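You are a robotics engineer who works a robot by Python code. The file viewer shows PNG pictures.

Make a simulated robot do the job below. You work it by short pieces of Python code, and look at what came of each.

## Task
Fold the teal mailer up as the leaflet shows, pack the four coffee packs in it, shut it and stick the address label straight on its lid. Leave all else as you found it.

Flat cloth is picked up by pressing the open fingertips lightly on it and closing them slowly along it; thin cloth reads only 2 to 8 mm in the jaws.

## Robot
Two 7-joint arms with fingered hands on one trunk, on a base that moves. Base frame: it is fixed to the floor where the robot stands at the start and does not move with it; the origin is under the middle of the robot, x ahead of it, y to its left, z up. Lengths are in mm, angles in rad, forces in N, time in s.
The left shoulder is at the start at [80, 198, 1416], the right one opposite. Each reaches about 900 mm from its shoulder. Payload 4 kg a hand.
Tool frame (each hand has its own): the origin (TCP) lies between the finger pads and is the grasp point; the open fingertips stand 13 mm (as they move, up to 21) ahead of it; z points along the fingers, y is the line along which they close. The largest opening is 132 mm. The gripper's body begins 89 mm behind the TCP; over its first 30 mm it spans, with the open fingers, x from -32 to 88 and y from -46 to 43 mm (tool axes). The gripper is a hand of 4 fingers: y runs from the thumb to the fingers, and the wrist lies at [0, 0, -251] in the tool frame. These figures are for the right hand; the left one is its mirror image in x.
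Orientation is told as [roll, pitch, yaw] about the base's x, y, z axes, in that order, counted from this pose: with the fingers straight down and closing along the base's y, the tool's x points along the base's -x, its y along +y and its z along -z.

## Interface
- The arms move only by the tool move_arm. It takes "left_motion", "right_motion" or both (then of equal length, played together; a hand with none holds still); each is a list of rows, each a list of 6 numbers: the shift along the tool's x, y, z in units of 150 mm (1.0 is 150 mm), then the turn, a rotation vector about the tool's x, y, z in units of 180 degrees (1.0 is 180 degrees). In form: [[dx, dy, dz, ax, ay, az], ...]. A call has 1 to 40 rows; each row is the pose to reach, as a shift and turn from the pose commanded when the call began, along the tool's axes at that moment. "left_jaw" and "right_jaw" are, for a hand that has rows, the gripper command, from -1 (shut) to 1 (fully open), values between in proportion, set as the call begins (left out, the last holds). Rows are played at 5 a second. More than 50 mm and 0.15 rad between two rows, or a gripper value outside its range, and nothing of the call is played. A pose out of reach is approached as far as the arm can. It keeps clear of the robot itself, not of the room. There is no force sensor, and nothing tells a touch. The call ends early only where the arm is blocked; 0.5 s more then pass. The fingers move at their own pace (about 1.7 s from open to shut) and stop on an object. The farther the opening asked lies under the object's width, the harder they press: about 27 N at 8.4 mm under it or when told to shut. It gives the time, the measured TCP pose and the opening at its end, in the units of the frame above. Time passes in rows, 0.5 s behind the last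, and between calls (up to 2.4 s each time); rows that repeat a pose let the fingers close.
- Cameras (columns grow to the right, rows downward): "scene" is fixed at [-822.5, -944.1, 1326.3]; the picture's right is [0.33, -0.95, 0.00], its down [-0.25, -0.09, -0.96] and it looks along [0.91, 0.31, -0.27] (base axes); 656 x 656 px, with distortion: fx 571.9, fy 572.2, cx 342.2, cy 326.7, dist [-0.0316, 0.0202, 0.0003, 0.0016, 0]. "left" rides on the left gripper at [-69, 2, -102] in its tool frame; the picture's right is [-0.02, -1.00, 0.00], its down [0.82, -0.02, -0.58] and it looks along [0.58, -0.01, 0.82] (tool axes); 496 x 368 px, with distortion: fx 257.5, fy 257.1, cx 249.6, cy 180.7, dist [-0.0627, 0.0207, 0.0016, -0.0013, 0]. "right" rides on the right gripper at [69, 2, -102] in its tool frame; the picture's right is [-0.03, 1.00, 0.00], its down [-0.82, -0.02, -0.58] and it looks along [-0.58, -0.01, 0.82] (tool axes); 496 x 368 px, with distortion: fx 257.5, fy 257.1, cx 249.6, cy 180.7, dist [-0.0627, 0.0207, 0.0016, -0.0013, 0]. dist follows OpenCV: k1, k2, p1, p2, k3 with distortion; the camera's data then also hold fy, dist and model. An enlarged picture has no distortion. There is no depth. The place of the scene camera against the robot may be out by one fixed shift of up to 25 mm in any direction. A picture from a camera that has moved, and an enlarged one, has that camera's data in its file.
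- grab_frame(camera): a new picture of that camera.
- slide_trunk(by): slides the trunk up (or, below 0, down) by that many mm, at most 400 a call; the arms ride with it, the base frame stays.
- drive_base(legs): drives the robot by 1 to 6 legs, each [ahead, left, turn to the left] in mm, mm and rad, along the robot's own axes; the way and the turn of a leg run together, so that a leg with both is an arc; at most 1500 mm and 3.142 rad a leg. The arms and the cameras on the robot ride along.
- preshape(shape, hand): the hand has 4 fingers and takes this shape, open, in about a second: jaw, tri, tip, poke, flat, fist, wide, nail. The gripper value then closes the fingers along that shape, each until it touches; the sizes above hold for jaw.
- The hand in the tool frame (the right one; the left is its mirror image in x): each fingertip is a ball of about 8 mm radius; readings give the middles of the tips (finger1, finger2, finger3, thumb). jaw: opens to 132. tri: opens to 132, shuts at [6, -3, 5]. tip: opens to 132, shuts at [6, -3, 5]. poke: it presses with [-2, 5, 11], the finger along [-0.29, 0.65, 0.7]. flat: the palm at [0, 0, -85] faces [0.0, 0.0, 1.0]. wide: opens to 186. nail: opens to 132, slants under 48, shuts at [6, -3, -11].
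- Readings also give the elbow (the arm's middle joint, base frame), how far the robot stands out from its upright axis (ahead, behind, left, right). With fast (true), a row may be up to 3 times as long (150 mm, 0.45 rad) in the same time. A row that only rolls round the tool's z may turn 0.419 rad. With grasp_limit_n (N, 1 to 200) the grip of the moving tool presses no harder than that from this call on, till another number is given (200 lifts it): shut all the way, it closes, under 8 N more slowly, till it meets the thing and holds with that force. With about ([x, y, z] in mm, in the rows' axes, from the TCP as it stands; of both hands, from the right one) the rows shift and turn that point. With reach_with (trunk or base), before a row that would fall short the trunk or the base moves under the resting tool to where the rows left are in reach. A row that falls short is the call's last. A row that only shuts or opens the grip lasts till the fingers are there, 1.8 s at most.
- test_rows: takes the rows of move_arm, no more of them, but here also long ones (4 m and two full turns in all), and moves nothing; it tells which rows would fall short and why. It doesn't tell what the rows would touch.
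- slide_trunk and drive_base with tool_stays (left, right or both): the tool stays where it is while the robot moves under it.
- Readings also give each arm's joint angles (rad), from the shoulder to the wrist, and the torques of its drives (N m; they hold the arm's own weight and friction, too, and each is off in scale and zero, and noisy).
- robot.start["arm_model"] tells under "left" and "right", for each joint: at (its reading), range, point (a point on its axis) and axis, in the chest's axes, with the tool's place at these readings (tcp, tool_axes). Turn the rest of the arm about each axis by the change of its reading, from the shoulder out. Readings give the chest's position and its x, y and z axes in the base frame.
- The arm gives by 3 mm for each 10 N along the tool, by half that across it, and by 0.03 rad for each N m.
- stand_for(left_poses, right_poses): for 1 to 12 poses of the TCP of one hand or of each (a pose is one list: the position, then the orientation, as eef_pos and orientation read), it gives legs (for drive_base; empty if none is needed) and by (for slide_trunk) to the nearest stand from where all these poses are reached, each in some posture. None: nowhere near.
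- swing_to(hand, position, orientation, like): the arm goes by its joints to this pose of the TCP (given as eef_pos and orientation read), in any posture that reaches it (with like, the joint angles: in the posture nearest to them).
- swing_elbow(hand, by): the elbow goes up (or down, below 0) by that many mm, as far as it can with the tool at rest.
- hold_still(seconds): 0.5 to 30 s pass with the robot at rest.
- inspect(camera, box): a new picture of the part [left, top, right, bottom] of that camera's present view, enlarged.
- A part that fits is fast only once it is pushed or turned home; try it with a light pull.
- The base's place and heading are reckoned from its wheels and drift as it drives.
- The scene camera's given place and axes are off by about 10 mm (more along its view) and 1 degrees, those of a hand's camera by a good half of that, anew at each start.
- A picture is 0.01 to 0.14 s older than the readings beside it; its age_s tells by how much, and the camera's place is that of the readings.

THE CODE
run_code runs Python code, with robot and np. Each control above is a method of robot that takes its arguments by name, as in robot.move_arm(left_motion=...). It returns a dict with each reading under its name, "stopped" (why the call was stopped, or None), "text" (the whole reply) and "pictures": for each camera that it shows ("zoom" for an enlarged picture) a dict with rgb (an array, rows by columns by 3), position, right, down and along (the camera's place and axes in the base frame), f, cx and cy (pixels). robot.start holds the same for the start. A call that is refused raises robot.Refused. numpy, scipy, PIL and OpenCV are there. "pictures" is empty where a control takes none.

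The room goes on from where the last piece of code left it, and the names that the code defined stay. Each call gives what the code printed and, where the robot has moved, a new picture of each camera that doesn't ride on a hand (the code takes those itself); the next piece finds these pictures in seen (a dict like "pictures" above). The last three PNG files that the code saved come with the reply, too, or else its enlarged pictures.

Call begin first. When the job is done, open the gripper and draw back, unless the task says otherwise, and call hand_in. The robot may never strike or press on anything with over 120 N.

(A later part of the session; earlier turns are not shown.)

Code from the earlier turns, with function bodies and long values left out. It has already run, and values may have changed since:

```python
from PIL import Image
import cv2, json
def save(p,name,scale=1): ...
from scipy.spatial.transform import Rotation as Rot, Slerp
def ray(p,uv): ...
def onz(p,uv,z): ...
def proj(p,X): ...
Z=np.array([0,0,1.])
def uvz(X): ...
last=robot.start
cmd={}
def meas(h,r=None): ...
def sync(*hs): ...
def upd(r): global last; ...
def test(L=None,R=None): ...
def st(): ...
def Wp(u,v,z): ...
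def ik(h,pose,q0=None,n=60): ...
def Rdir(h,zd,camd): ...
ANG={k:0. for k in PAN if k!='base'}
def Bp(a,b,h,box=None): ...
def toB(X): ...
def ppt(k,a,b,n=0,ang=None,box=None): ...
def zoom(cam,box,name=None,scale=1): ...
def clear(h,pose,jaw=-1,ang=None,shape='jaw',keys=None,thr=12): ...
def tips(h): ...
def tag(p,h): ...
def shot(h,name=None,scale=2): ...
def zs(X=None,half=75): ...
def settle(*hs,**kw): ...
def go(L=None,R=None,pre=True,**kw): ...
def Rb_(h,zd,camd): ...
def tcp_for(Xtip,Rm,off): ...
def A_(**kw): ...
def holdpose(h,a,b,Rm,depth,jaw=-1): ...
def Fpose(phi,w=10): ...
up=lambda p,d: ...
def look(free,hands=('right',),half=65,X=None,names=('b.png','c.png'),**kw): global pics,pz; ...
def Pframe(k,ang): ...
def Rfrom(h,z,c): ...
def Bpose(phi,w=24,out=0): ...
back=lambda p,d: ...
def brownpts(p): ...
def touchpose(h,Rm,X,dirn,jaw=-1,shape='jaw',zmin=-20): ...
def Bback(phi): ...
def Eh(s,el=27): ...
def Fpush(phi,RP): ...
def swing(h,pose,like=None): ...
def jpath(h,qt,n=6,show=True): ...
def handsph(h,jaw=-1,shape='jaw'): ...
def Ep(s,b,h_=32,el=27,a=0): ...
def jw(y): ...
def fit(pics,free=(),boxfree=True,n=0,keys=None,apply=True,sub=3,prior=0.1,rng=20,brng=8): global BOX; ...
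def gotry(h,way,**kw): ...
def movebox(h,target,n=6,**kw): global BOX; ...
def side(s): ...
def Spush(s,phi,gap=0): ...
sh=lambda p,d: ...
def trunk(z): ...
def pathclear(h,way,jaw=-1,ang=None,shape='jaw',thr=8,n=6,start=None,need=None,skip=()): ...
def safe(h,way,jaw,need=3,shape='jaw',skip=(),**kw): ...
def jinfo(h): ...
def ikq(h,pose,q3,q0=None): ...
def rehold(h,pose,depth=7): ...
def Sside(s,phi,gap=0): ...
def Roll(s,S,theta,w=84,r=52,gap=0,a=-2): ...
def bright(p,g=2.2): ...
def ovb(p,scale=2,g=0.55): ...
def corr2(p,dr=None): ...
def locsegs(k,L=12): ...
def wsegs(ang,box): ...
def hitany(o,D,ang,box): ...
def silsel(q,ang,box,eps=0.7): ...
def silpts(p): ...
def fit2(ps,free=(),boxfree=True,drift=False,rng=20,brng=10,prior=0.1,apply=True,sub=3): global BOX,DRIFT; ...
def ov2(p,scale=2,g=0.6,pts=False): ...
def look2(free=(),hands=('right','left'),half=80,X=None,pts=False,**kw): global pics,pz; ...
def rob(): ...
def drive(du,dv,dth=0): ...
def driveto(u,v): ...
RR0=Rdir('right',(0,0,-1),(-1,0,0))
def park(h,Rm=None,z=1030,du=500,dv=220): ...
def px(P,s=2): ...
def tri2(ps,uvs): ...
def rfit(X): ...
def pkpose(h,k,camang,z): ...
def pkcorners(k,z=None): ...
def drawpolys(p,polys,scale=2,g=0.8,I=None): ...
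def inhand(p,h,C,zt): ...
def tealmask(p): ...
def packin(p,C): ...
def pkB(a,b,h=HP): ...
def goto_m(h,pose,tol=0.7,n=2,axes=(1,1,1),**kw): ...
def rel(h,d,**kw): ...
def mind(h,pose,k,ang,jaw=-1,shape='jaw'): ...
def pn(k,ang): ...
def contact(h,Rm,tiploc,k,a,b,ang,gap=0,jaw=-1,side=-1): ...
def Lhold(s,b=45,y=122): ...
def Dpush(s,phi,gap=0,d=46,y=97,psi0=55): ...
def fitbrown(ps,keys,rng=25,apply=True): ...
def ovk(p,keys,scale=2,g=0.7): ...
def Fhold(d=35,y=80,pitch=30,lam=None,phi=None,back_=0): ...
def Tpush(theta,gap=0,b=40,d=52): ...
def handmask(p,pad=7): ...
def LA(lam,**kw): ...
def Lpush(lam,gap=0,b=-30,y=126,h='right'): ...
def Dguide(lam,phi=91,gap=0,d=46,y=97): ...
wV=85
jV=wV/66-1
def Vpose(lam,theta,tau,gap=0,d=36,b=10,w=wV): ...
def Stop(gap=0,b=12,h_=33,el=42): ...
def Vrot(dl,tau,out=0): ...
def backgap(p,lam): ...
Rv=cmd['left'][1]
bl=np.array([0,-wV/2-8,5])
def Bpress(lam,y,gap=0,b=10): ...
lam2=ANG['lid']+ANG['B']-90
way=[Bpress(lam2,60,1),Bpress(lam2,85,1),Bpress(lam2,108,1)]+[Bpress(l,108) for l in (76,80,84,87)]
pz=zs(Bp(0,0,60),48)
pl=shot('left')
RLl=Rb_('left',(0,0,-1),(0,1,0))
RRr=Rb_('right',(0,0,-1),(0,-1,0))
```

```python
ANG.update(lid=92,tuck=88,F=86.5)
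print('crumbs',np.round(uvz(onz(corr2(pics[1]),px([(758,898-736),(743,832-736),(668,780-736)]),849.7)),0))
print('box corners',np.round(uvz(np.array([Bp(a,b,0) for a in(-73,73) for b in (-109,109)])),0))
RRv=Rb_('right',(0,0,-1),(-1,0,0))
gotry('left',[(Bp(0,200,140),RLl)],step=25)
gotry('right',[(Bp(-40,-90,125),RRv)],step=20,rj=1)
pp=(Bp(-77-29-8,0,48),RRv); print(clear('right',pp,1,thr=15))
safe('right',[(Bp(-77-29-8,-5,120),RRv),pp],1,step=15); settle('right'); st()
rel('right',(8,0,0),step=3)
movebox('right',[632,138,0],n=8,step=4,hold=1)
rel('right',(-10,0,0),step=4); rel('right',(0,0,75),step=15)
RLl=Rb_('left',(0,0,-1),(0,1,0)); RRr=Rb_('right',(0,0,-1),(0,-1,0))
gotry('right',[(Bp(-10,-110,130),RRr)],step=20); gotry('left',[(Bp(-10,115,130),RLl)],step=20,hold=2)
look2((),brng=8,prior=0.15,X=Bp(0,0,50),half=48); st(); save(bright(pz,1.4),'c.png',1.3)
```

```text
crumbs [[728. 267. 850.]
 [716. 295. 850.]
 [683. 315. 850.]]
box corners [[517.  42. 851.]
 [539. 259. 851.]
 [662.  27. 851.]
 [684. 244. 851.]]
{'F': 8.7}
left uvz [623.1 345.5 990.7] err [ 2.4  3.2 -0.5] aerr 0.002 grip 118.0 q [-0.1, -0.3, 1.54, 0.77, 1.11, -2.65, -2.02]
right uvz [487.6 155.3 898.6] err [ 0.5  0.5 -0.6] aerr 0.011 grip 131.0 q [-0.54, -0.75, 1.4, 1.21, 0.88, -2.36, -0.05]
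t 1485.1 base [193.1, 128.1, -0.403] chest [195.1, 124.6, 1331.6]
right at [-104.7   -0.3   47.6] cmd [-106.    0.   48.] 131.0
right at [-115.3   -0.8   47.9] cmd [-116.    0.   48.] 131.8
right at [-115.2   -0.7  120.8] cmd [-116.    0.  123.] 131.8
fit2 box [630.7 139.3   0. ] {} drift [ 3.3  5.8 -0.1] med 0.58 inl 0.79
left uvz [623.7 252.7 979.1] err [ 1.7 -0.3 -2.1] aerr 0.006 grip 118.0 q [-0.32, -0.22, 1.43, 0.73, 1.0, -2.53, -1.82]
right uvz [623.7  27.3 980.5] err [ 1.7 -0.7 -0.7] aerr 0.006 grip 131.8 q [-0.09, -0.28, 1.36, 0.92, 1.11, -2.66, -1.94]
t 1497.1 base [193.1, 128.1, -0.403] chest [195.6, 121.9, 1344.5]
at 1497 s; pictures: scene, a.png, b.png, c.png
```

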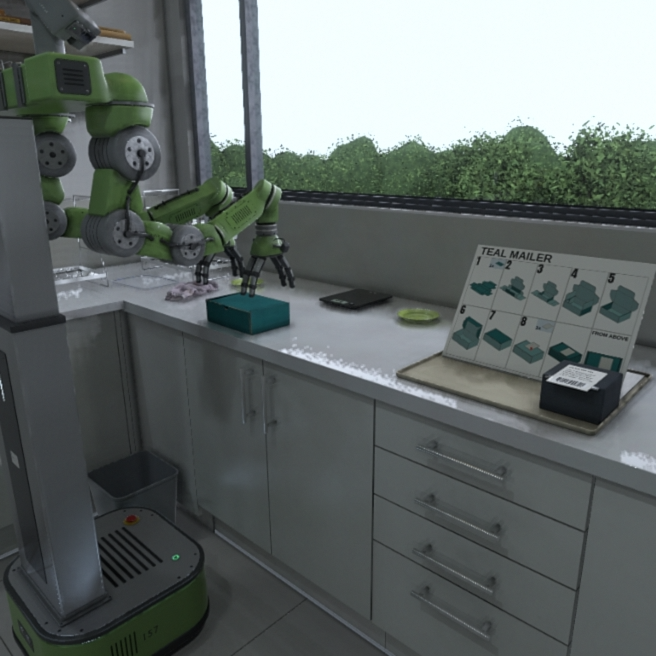

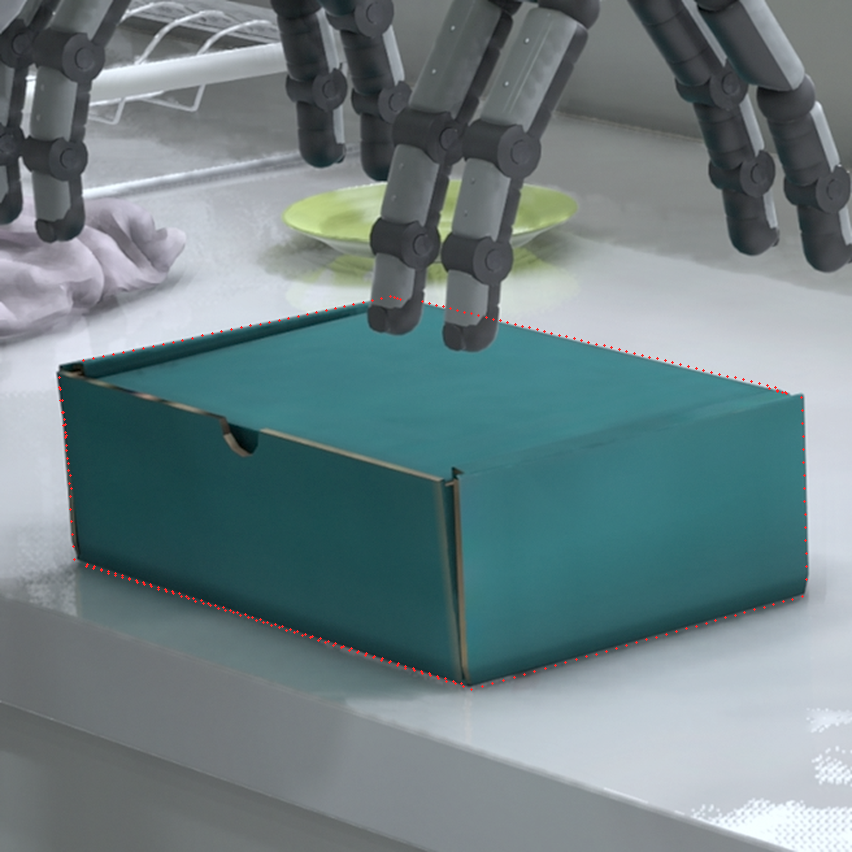

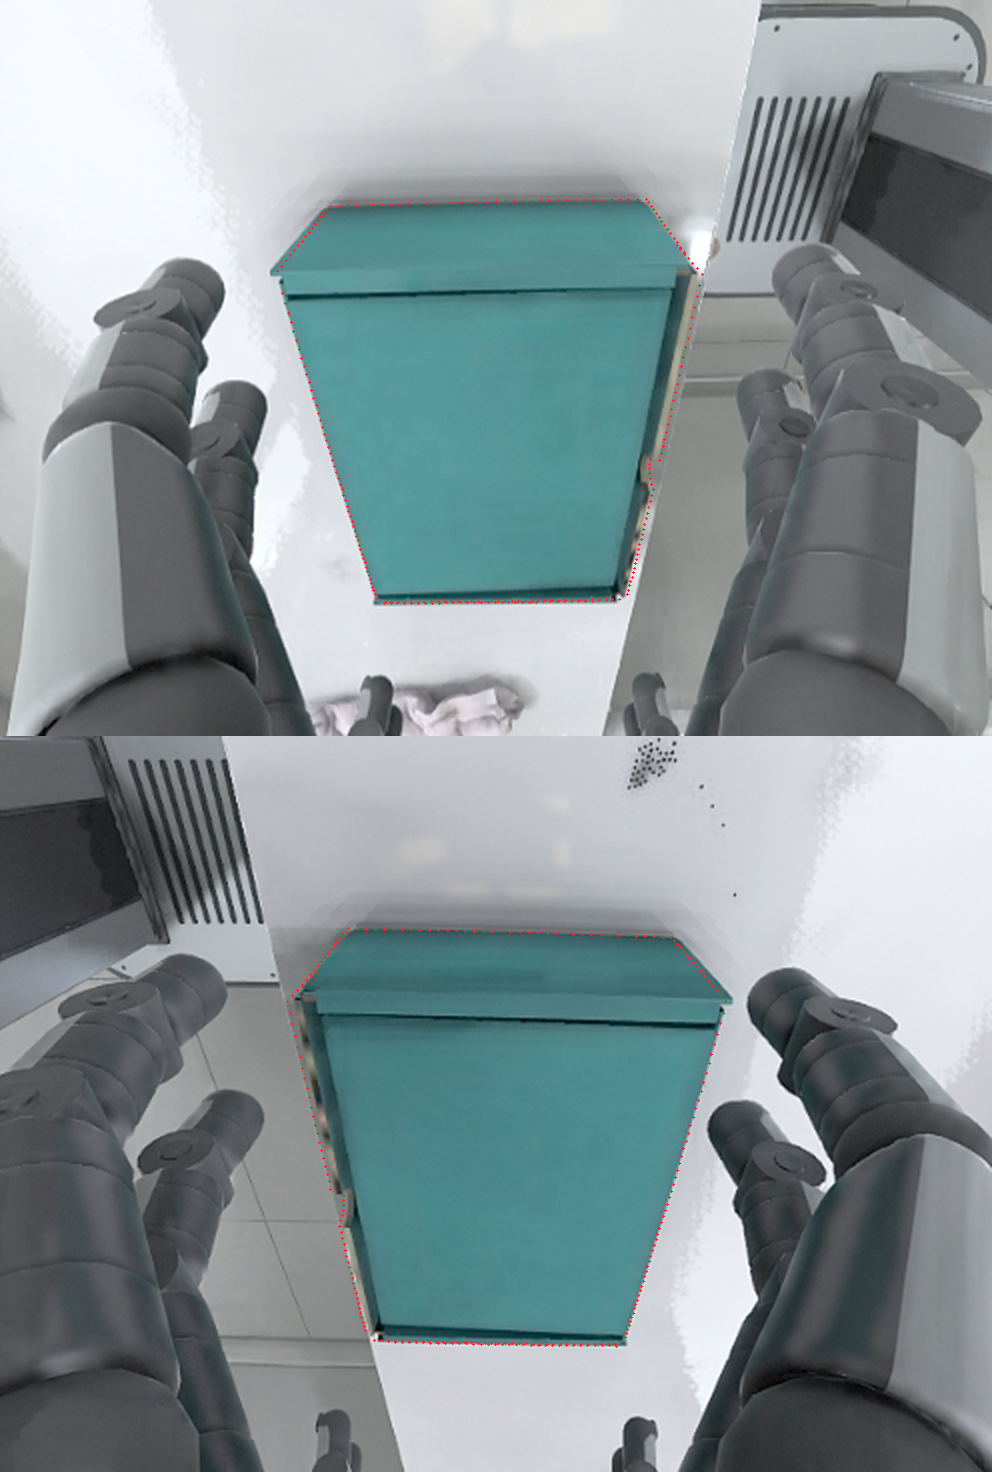

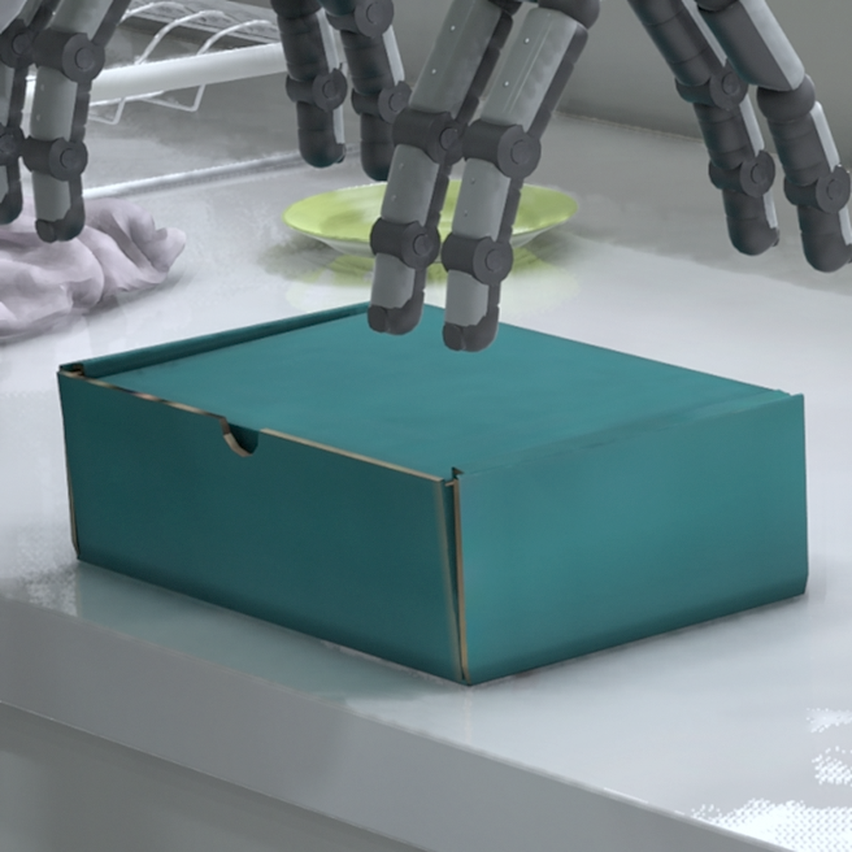

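```python
go(L=park('left',RLl,z=1000,du=500,dv=200),R=park('right',RRr,z=1000,du=500,dv=200),step=25)
drive(-120,0)
gotry('right',park('right',RR0,z=1010,du=510,dv=200),step=25)
driveto(-5,-680)
gotry('right',(Wp(600,-880,1020),RR0),step=25,rj=1,hold=3); pD1=shot('right','a.png')
gotry('right',(Wp(640,-800,1020),RR0),step=25,hold=3); pD2=shot('right','b.png'); st()
c=proj(corr2(pD2),Wp(790,-850,920)[None])[0]; print(c)
pLf=zoom('right',(c[0]-45,c[1]-45,c[0]+45,c[1]+45)); Image.fromarray(np.asarray(pLf['rgb'])[::-1,::-1]).resize((1100,int(1100*pLf['rgb'].shape[0]/pLf['rgb'].shape[1])),Image.LANCZOS).save('c.png'); print(pLf['rgb'].shape)
```

```text
robot [ 14.6 191.8] -0.391 []
robot [  -4.8 -682.4] -0.38 []
left uvz [ 492.8 -468.9  999.6] err [-1.1 -0.2  0.6] aerr 0.002 grip 118.0 q [0.02, -0.27, 1.54, 0.74, 1.15, -2.7, -2.01]
right uvz [ 639.9 -802.3 1021.6] err [-0.1 -2.3  1.6] aerr 0.006 grip 131.8 q [-0.12, 0.57, 0.99, 0.3, 0.87, -2.34, -0.57]
t 1513.4 base [-266.7, -628.2, -0.38] chest [-262.2, -627.3, 1331.5]
[210.1 233.3]
(369, 496, 3)
at 1513 s; pictures: scene, a.png, b.png, c.png
```

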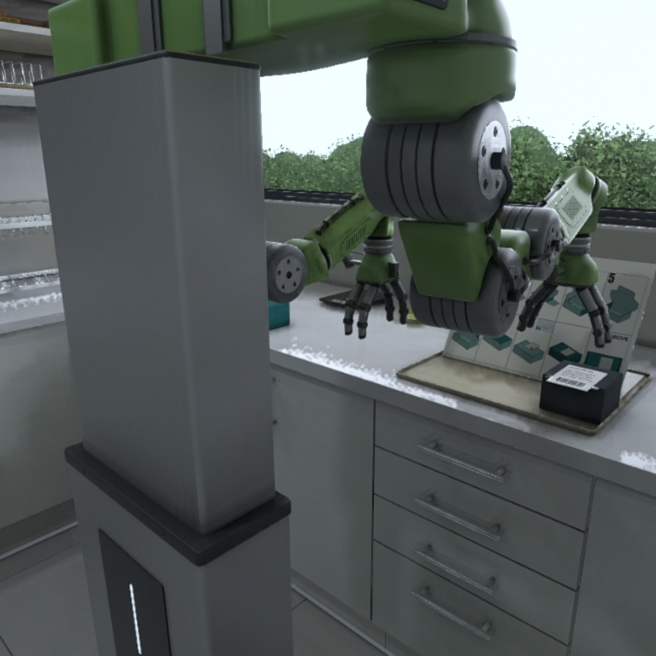

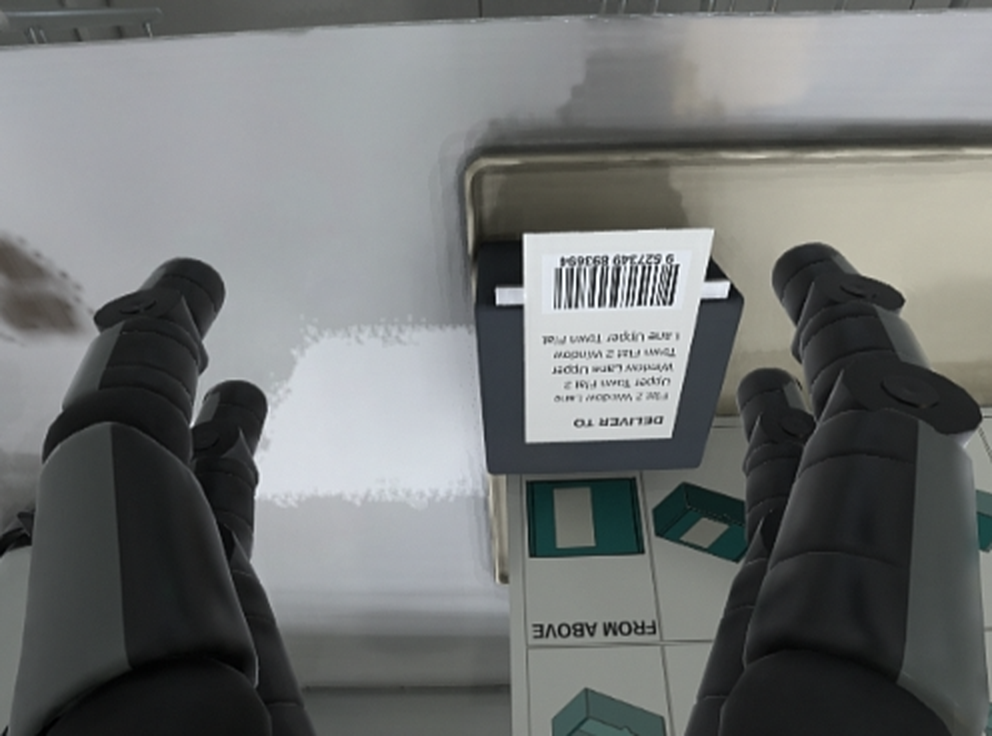

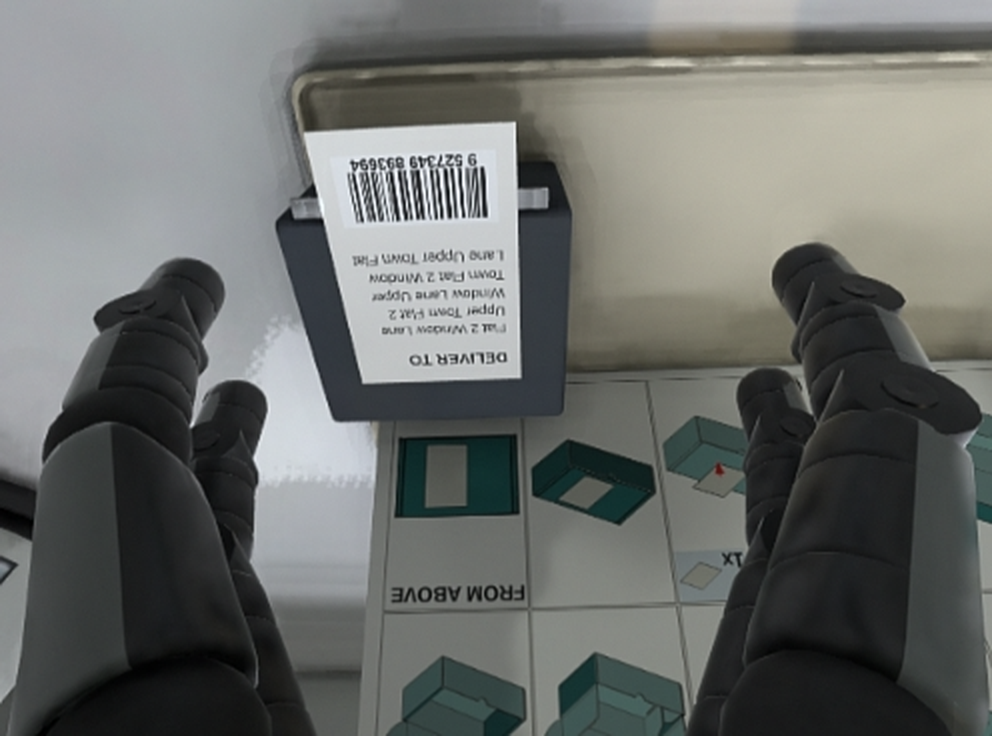

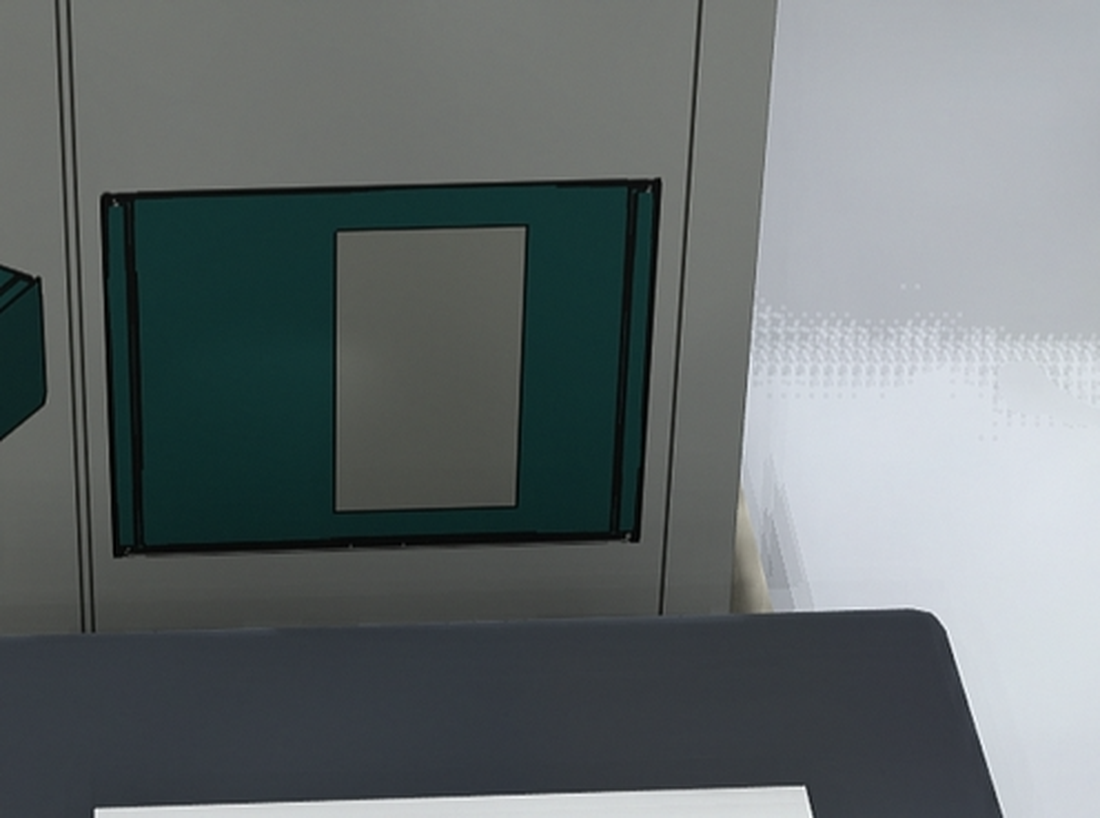

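```python
Hh=cv2.getPerspectiveTransform(np.float32([(103,194),(660,180),(639,540),(115,556)]),np.float32([(73,109),(73,-109),(-73,-109),(-73,109)]))
Lq=cv2.perspectiveTransform(np.float32([[(335,231),(528,225),(518,507),(334,512)]]),Hh)[0]; print('leaflet label',np.round(Lq,1),Lq.mean(0))
def subpix(p,C):
    g=cv2.cvtColor(np.asarray(p['rgb']).astype(np.uint8),cv2.COLOR_RGB2GRAY); c=np.float32(px(C)).reshape(-1,1,2)
    return cv2.cornerSubPix(g,c,(3,3),(-1,-1),(3,40,0.01)).reshape(-1,2)
A1=subpix(pD1,[(523,234),(714,229),(672,437),(526,443)]); A2=subpix(pD2,[(304,132),(516,122),(522,378),(362,383)])
LB=[]
for a,b in zip(A1,A2):
    X,e=tri2([pD1,pD2],[a,b]); LB.append(uvz(X)); print(np.round(uvz(X),1),round(e,2))
LB=np.array(LB); print(rfit(LB))
for a,b in [((496,288),(291,199)),((728,281),(547,187)),((497,304),(293,218))]:
    X,e=tri2([pD1,pD2],[px(a),px(b)]); print('bar',np.round(uvz(X),1),round(e,1))
print('tray rim',uvz(tri2([pD1,pD2],[px((474,156)),px((300,76))])[0]))
pz_=zoom('scene',(535,350,625,420),'a.png',1.8)
```

```text
leaflet label [[ 56.6  18.6]
 [ 57.  -57.6]
 [-57.3 -57.8]
 [-57.1  18.4]] [ -0.2 -19.6]
[ 603.6 -871.7  929.3] 1.36
[ 602.3 -795.4  928.4] 1.09
[ 716.  -792.7  929.9] 1.33
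[ 718.  -868.9  929.9] 1.46
(array([ 660. , -832.2]), np.float64(1.3265293479713378), np.float64(114.07575371235572), np.float64(76.27645478343506))
bar [ 628.8 -882.7  926.8] 1.3
bar [ 626.5 -783.2  926.6] 1.1
bar [ 635.3 -882.4  929.6] 1.5
tray rim [ 592.5 -893.6  855.5]
at 1513 s; pictures: a.png
```

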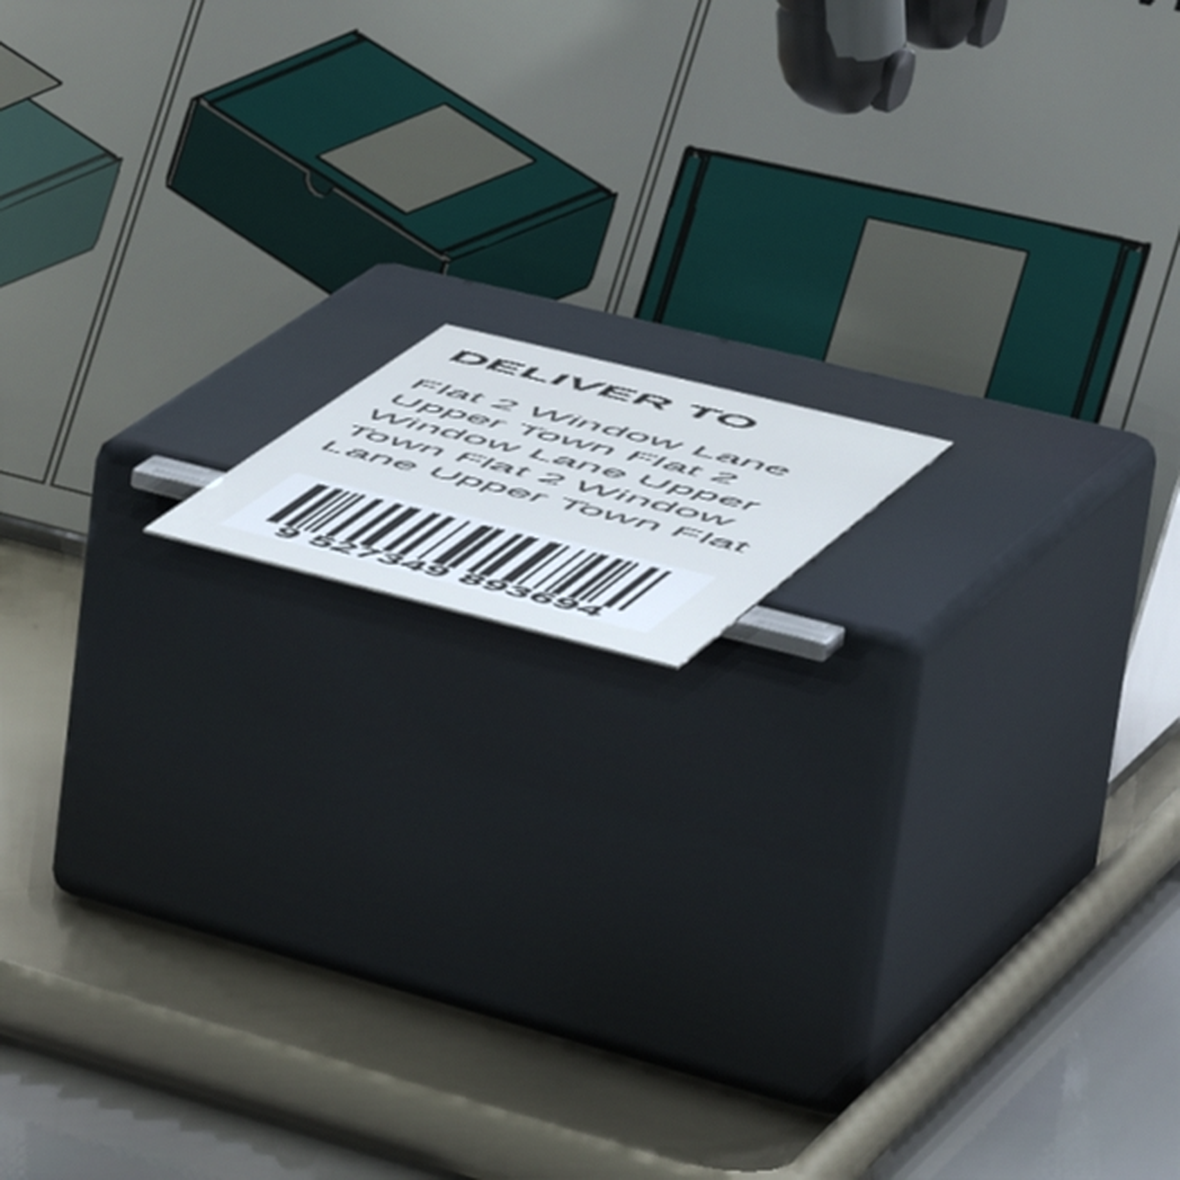

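```python
def Rlab(pitch,yaw): 
    t=np.radians(pitch); y=np.radians(yaw); return Rdir('right',(np.cos(t)*np.cos(y),np.cos(t)*np.sin(y),-np.sin(t)),(np.sin(y),-np.cos(y),0))
LC=np.array([660.,-832.2,929.4]); LY=1.3
def Lgrasp(pitch=10,back_=0,dz=0,inset=10.5):
    Rm=Rlab(pitch,LY); e=np.array([np.cos(np.radians(LY)),np.sin(np.radians(LY)),0]); return (Wp(*(LC-e*(57-inset+back_)))+Z*dz-Rm[:,2]*5,Rm)
gotry('right',(Wp(620,-834,1020),Rdir('right',(0,0,-1),(0,-1,0))),step=25,rj=30/66-1)
drive(-45,0)
print(test(R=[(Wp(580,-834,1000),Rlab(55,LY)),(Wp(570,-834,970),Rlab(25,LY)),Lgrasp(10,35,10),Lgrasp(10,30),Lgrasp()])[:500]); st()
for p in [(Wp(580,-834,1000),Rlab(55,LY)),(Wp(570,-834,970),Rlab(25,LY)),Lgrasp(10,35,10),Lgrasp()]:
    try: print(np.round(ik('right',p)[0],2) if isinstance(ik('right',p),tuple) else np.round(ik('right',p),2))
    except Exception as e: print('ik',repr(e)); break
```

```text
robot [ -51.6 -682.1] -0.385 []
every row is in reach
right fingertips at the last pose, as now bent (base frame): [[239.0, -1021.0, 905.0], [252.0, -988.0, 905.0], [260.0, -991.0, 950.0], [247.0, -1024.0, 950.0]]
left uvz [ 444.1 -469.6 1001.4] err [0. 0. 0.] aerr 0.000 grip 118.0 q [0.02, -0.27, 1.54, 0.74, 1.15, -2.7, -2.01]
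right uvz [ 570.8 -836.3 1020.7] err [0. 0. 0.] aerr 0.000 grip 29.5 q [-0.06, 0.46, 0.92, 0.61, 1.07, -2.61, -1.99]
t 1518.2 base [-309.8, -609.9, -0.385] chest [-308.7, -609.4, 1331.1]
[-0.1 -0.   0.7  1.5  0.6 -1.9 -2.5]
[-0.1 -0.3  0.4  1.8  0.1 -0.9 -2.8]
[-0.1 -0.2  0.2  1.7 -0.3 -0.3 -2.7]
[-0.1 -0.1  0.2  1.6 -0.3 -0.3 -2.7]
at 1518 s; pictures: scene
```

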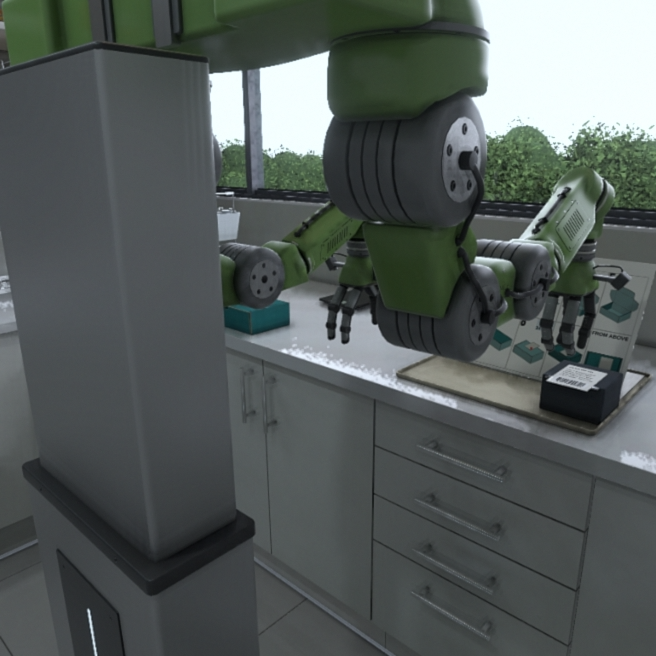

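```python
st()
print(LC,LY)
p=shot('right','r0.png')
```

```text
left uvz [ 444.1 -469.6 1001.4] err [0. 0. 0.] aerr 0.000 grip 118.0 q [0.02, -0.27, 1.54, 0.74, 1.15, -2.7, -2.01]
right uvz [ 570.8 -836.3 1020.7] err [0. 0. 0.] aerr 0.000 grip 29.5 q [-0.06, 0.46, 0.92, 0.61, 1.07, -2.61, -1.99]
t 1518.2 base [-309.8, -609.9, -0.385] chest [-308.7, -609.4, 1331.1]
[ 660.  -832.2  929.4] 1.3
at 1518 s; pictures: r0.png
```

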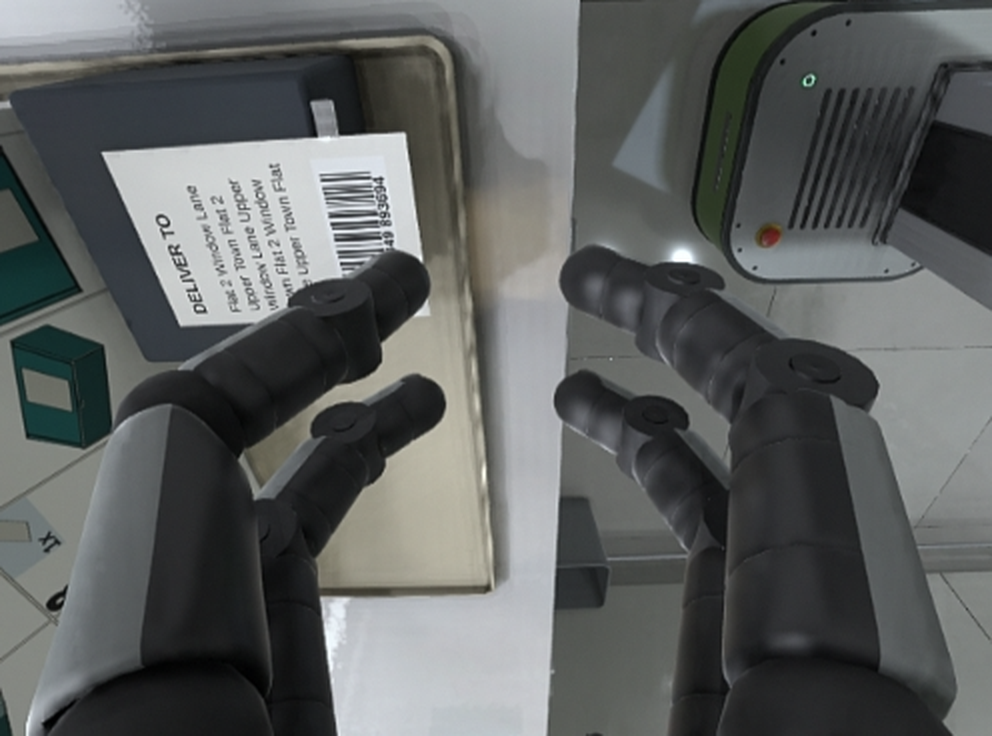

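```python
way=[(Wp(580,-834,1000),Rlab(55,LY)),(Wp(570,-834,970),Rlab(25,LY)),Lgrasp(10,35,10),Lgrasp(10,30),Lgrasp()]
def chain(h,way,off):
    q=None; a=cmd[h]; out=[]
    for w in way:
        for s in np.linspace(0,1,6)[1:]:
            Rm=(Rot.from_rotvec(Rot.from_matrix(w[1]@a[1].T).as_rotvec()*s).as_matrix())@a[1]
            q,e,ea=ik(h,(a[0]*(1-s)+w[0]*s-off,Rm),q)
        out.append((np.round(q,2).tolist(),round(e,1),round(ea,3))); a=w
    return out
for du,dv,dz in [(0,0,0),(0,0,-100),(0,0,-200),(-50,0,-100),(0,80,-100),(0,-60,-100),(0,0,60)]:
    print(du,dv,dz,chain('right',way,Wp(du,dv,dz))[-3:])
```

```text
0 0 0 [([-0.11, -0.25, 0.22, 1.66, -0.33, -0.3, -2.66], np.float64(0.1), np.float64(0.0)), ([-0.11, -0.22, 0.19, 1.63, -0.38, -0.27, -2.62], np.float64(0.0), np.float64(0.0)), ([-0.1, -0.12, 0.19, 1.53, -0.35, -0.26, -2.65], np.float64(0.1), np.float64(0.0))]
0 0 -100 [([-0.11, -0.26, 0.32, 1.9, -0.02, -0.66, -2.79], np.float64(0.0), np.float64(0.0)), ([-0.11, -0.25, 0.3, 1.87, -0.04, -0.62, -2.79], np.float64(0.0), np.float64(0.0)), ([-0.1, -0.15, 0.29, 1.78, -0.02, -0.61, -2.81], np.float64(0.1), np.float64(0.0))]
0 0 -200 [([-0.11, -0.3, 0.61, 1.93, 0.13, -0.99, -2.77], np.float64(0.0), np.float64(0.0)), ([-0.11, -0.29, 0.59, 1.91, 0.12, -0.96, -2.78], np.float64(0.0), np.float64(0.0)), ([-0.1, -0.19, 0.58, 1.81, 0.12, -0.94, -2.79], np.float64(0.1), np.float64(0.0))]
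-50 0 -100 [([-0.09, -0.13, 0.35, 1.72, -0.0, -0.63, -2.82], np.float64(0.0), np.float64(0.0)), ([-0.09, -0.11, 0.33, 1.69, -0.02, -0.6, -2.83], np.float64(0.0), np.float64(0.0)), ([-0.09, -0.01, 0.31, 1.59, -0.01, -0.58, -2.84], np.float64(0.1), np.float64(0.0))]
0 80 -100 [([0.07, 0.02, -0.21, 2.21, 0.23, -0.74, -2.97], np.float64(10.6), np.float64(0.065)), ([0.07, 0.02, -0.21, 2.17, 0.2, -0.69, -2.97], np.float64(11.0), np.float64(0.068)), ([0.06, 0.11, -0.21, 2.07, 0.19, -0.68, -2.97], np.float64(10.2), np.float64(0.066))]
0 -60 -100 [([-0.3, -0.24, 0.34, 1.84, -0.33, -0.73, -2.47], np.float64(0.0), np.float64(0.0)), ([-0.3, -0.22, 0.32, 1.81, -0.35, -0.69, -2.46], np.float64(0.0), np.float64(0.0)), ([-0.28, -0.13, 0.32, 1.72, -0.32, -0.67, -2.5], np.float64(0.1), np.float64(0.0))]
0 0 60 [([-0.11, -0.07, -0.08, 1.61, -0.94, -0.14, -2.11], np.float64(0.1), np.float64(0.0)), ([-0.11, -0.01, -0.15, 1.6, -1.18, -0.12, -1.88], np.float64(0.1), np.float64(0.001)), ([-0.1, 0.08, -0.16, 1.51, -1.21, -0.11, -1.86], np.float64(0.1), np.float64(0.0))]
at 1518 s; pictures: none, as the robot has not moved
```

```python
go(R=[(Wp(570,-834,1000),Rlab(55,LY))],step=25,astep=0.09)
r=upd(robot.slide_trunk(by=-80,tool_stays='right')); sync(); st()
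go(R=[(Wp(560,-834,970),Rlab(25,LY)),Lgrasp(10,45,5)],step=20,astep=0.08); st()
p=shot('right','r0.png')
```

```text
left uvz [ 448.5 -469.2  920.8] err [0. 0. 0.] aerr 0.000 grip 118.0 q [0.02, -0.26, 1.49, 0.78, 1.16, -2.71, -2.0]
right uvz [ 573.5 -832.9  998.8] err [0. 0. 0.] aerr 0.000 grip 29.6 q [-0.09, 0.04, 0.86, 1.48, 0.74, -2.21, -2.31]
t 1521.9 base [-309.4, -610.1, -0.385] chest [-305.3, -609.2, 1258.4]
left uvz [ 448.5 -469.3  920.6] err [-0.1 -0.1 -0.2] aerr 0.000 grip 118.0 q [0.02, -0.26, 1.49, 0.78, 1.16, -2.71, -2.0]
right uvz [ 562.8 -835.5  934.8] err [-0.8 -1.1 -0.5] aerr 0.002 grip 29.6 q [-0.12, -0.31, 0.29, 1.87, -0.1, -0.54, -2.77]
t 1524.5 base [-309.4, -610.1, -0.385] chest [-306.4, -610.6, 1258.8]
at 1525 s; pictures: scene, r0.png
```

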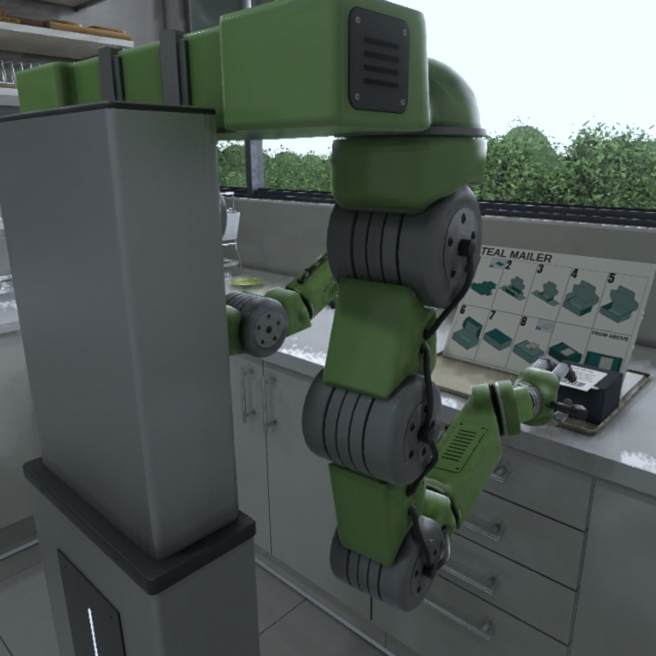

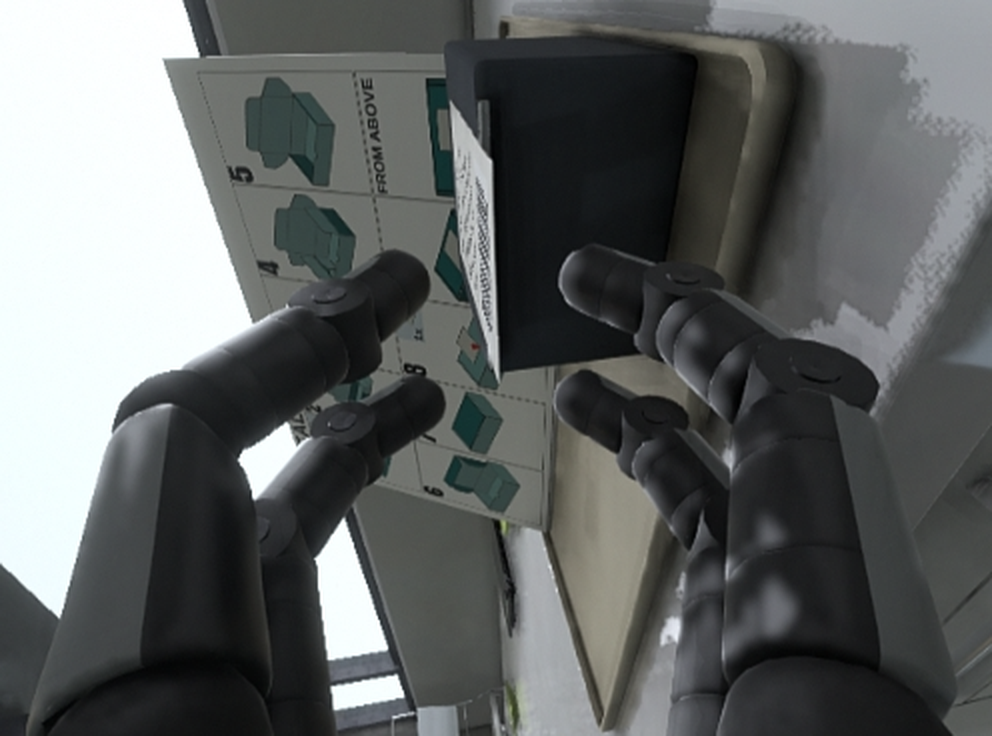

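```python
def labpoly(c=LC,yaw=LY):
    e=np.array([np.cos(np.radians(yaw)),np.sin(np.radians(yaw)),0]); f=np.array([-e[1],e[0],0])
    return np.array([Wp(*(c+e*57*a+f*38*b)) for a,b in ((-1,-1),(-1,1),(1,1),(1,-1))])
z1=zoom('right',[180,40,340,200],'z0.png')
z1=tag(z1,'right')
for nm,pp in (('raw',z1),('corr',corr2(z1))): print(nm,np.round(proj(pp,labpoly()),1).tolist())
print(z1['rgb'].shape)
```

```text
raw [[214.5, 80.5], [222.6, 342.0], [180.8, 198.4], [167.9, 15.4]]
corr [[216.2, 94.9], [222.2, 345.8], [180.4, 201.5], [168.8, 22.5]]
(369, 496, 3)
at 1525 s; pictures: z0.png
```

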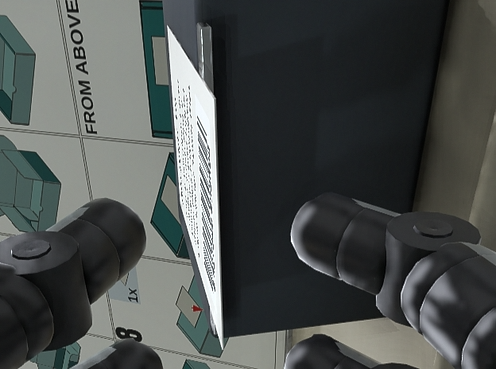

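```python
go(R=[Lgrasp(15,25,0),Lgrasp(15,0,0)],step=8,astep=0.05); settle('right'); st()
print(np.round([uvz(t) for t in tips('right')],1))
p=shot('right','r0.png'); z1=zoom('right',[180,40,340,200],'z0.png')
```

```text
left uvz [ 448.6 -469.2  920.4] err [ 0.  -0.1 -0.4] aerr 0.000 grip 118.0 q [0.02, -0.26, 1.49, 0.78, 1.16, -2.71, -2.0]
right uvz [ 609.6 -833.7  931.1] err [ 0.9 -0.3  0.4] aerr 0.007 grip 29.6 q [-0.1, -0.17, 0.33, 1.74, 0.02, -0.7, -2.8]
t 1526.9 base [-309.4, -610.1, -0.385] chest [-306.1, -610.7, 1258.8]
[[ 609.  -851.7  907. ]
 [ 608.8 -816.1  907.1]
 [ 620.8 -814.8  952.5]
 [ 620.9 -851.4  952.4]]
at 1527 s; pictures: scene, r0.png, z0.png
```

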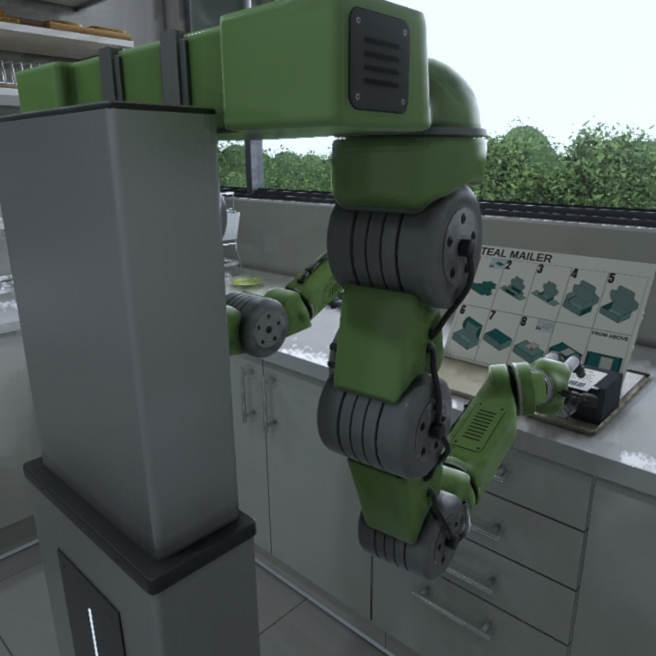

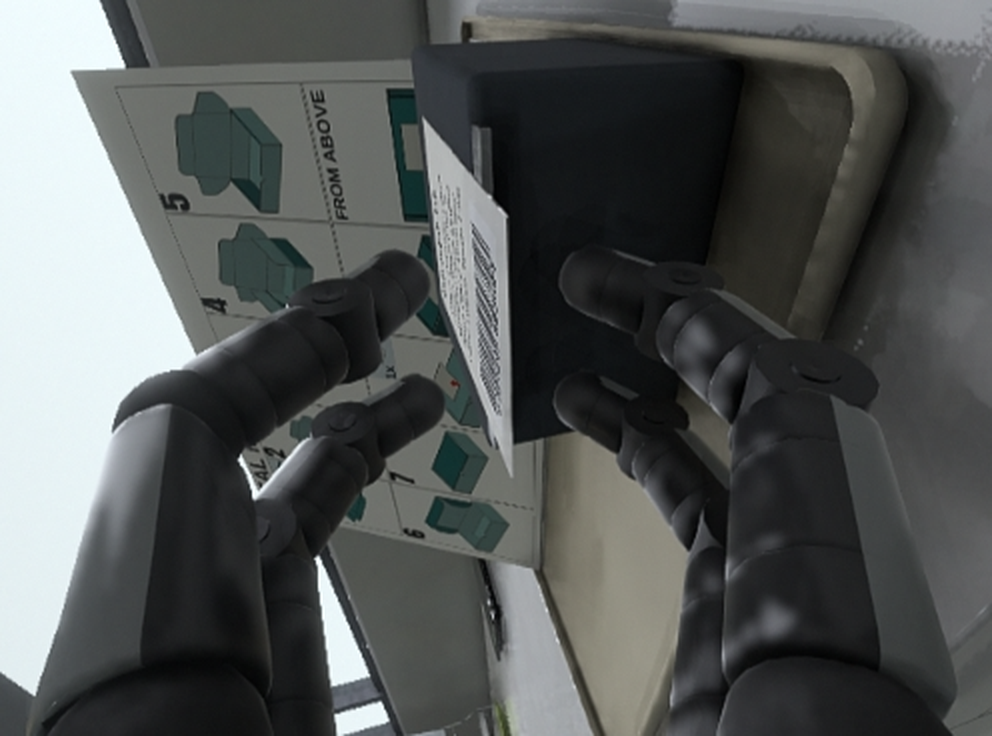

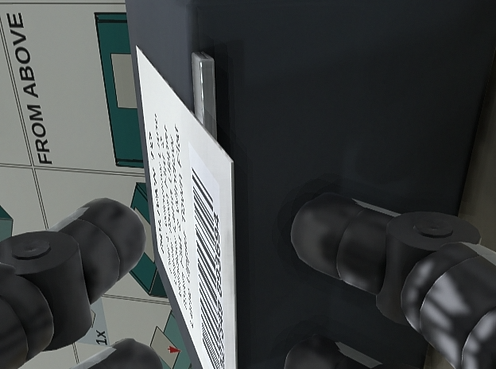

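```python
z1=tag(z1,'right')
print(np.round(proj(corr2(z1),labpoly()),1).tolist())
print(np.round((proj(corr2(p),labpoly())+.5)*2-.5,1).tolist())
# edge in tool frame
P,Rm=meas('right')
for uv in ((509,216),(513,478)):
    o,v=ray(corr2(p),px(np.array([uv],float))); print(np.round((o-P)@Rm,1),np.round(v@Rm,3))
print(np.round((labpoly()-P)@Rm,1))
```

```text
[[242.3, 152.8], [243.7, 452.4], [162.2, 246.3], [142.3, 40.1]]
[[516.5, 209.6], [517.8, 475.1], [445.3, 291.9], [428.5, 112.4]]
[  72.1    0.3 -104.2] [[-0.3  0.   0.9]]
[  72.1    0.3 -104.2] [[-0.8  0.   0.7]]
[[ 37.7   3.1  -5.8]
 [-38.3   3.6  -5.9]
 [-38.6 -26.1 104.1]
 [ 37.4 -26.6 104.2]]
at 1527 s; pictures: none, as the robot has not moved
```

```python
go(R=cmd['right'],rj=-0.82,hold=2)
print(last['right_grip_width'],np.round([uvz(t) for t in tips('right')],1))
go(R=cmd['right'],rj=-1,hold=5,grasp_limit_n=20); st()
print(np.round([uvz(t) for t in tips('right')],1))
p=shot('right','r0.png'); z1=zoom('right',[180,40,340,200],'z0.png')
```

```text
12.8 [[ 611.2 -851.6  916.9]
 [ 610.5 -816.5  916.3]
 [ 618.  -816.7  942.5]
 [ 618.2 -852.3  942.7]]
left uvz [ 448.6 -469.1  920.4] err [ 0.1  0.  -0.4] aerr 0.000 grip 118.0 q [0.02, -0.26, 1.49, 0.78, 1.16, -2.71, -2.0]
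right uvz [ 609.9 -833.6  931.3] err [ 1.2 -0.3  0.6] aerr 0.006 grip 0.0 q [-0.1, -0.17, 0.33, 1.74, 0.02, -0.69, -2.8]
t 1530.3 base [-309.4, -610.1, -0.385] chest [-305.9, -610.7, 1258.8]
[[ 613.1 -852.1  925.6]
 [ 612.7 -815.8  925.6]
 [ 614.4 -816.   934.9]
 [ 615.5 -852.1  935.1]]
at 1530 s; pictures: scene, r0.png, z0.png
```

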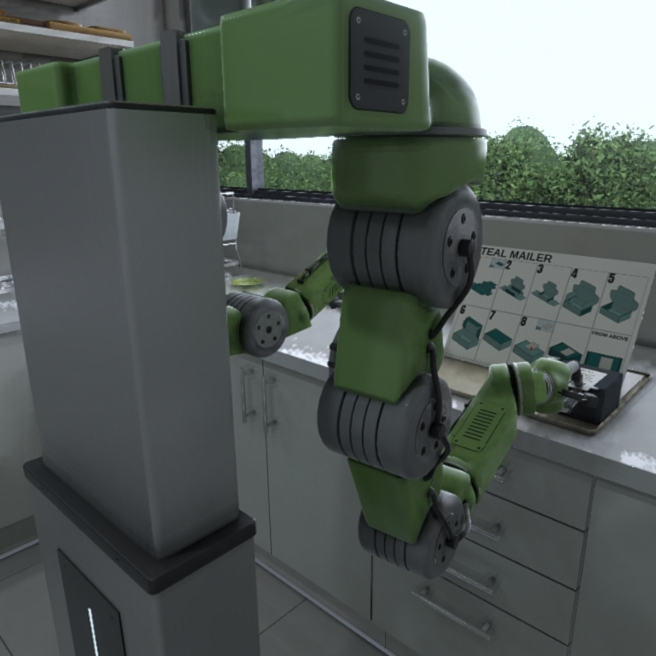

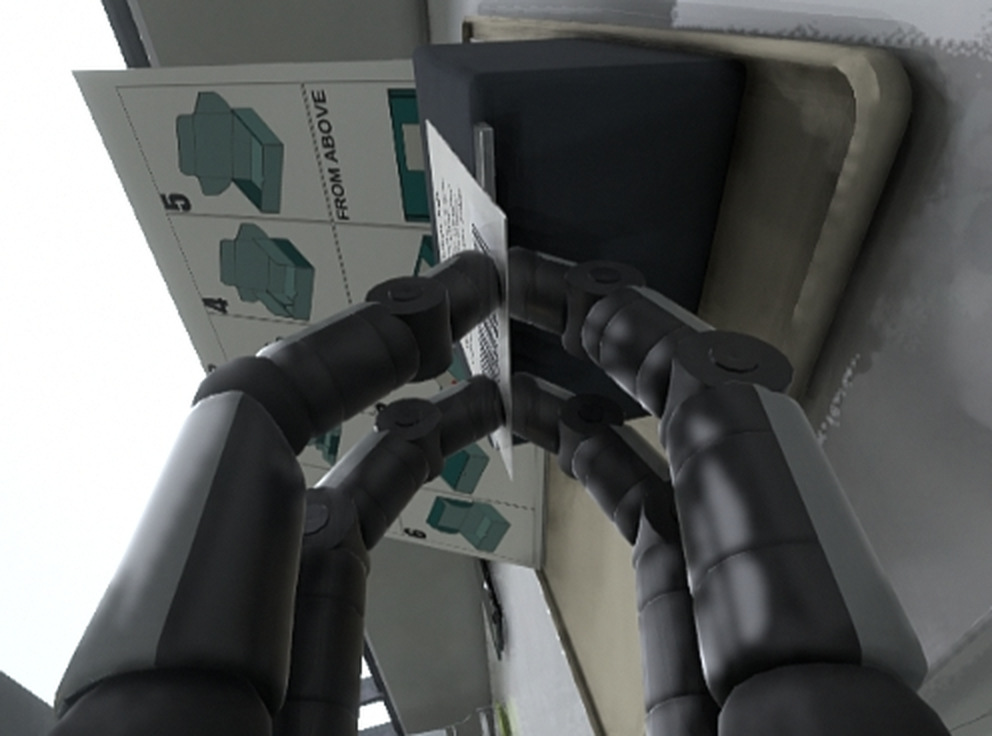

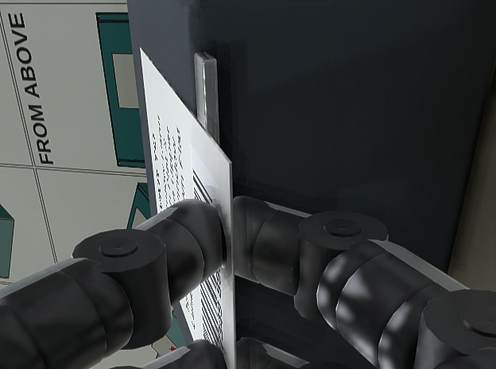

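```python
G0=cmd['right']
go(R=[sh(G0,Wp(-1,0,2)),sh(G0,Wp(-3,0,5))],step=2,hold=1); st()
p=shot('right','r0.png'); z1=zoom('right',[180,40,340,200],'z0.png')
```

```text
left uvz [ 448.4 -469.2  920.5] err [-0.1 -0.  -0.3] aerr 0.000 grip 118.0 q [0.02, -0.26, 1.49, 0.78, 1.16, -2.71, -2.0]
right uvz [ 606.5 -833.5  936.3] err [ 0.8 -0.2  0.6] aerr 0.008 grip 0.0 q [-0.1, -0.18, 0.34, 1.76, 0.03, -0.71, -2.8]
t 1531.6 base [-309.4, -610.1, -0.385] chest [-306.2, -610.6, 1258.8]
at 1532 s; pictures: scene, r0.png, z0.png
```

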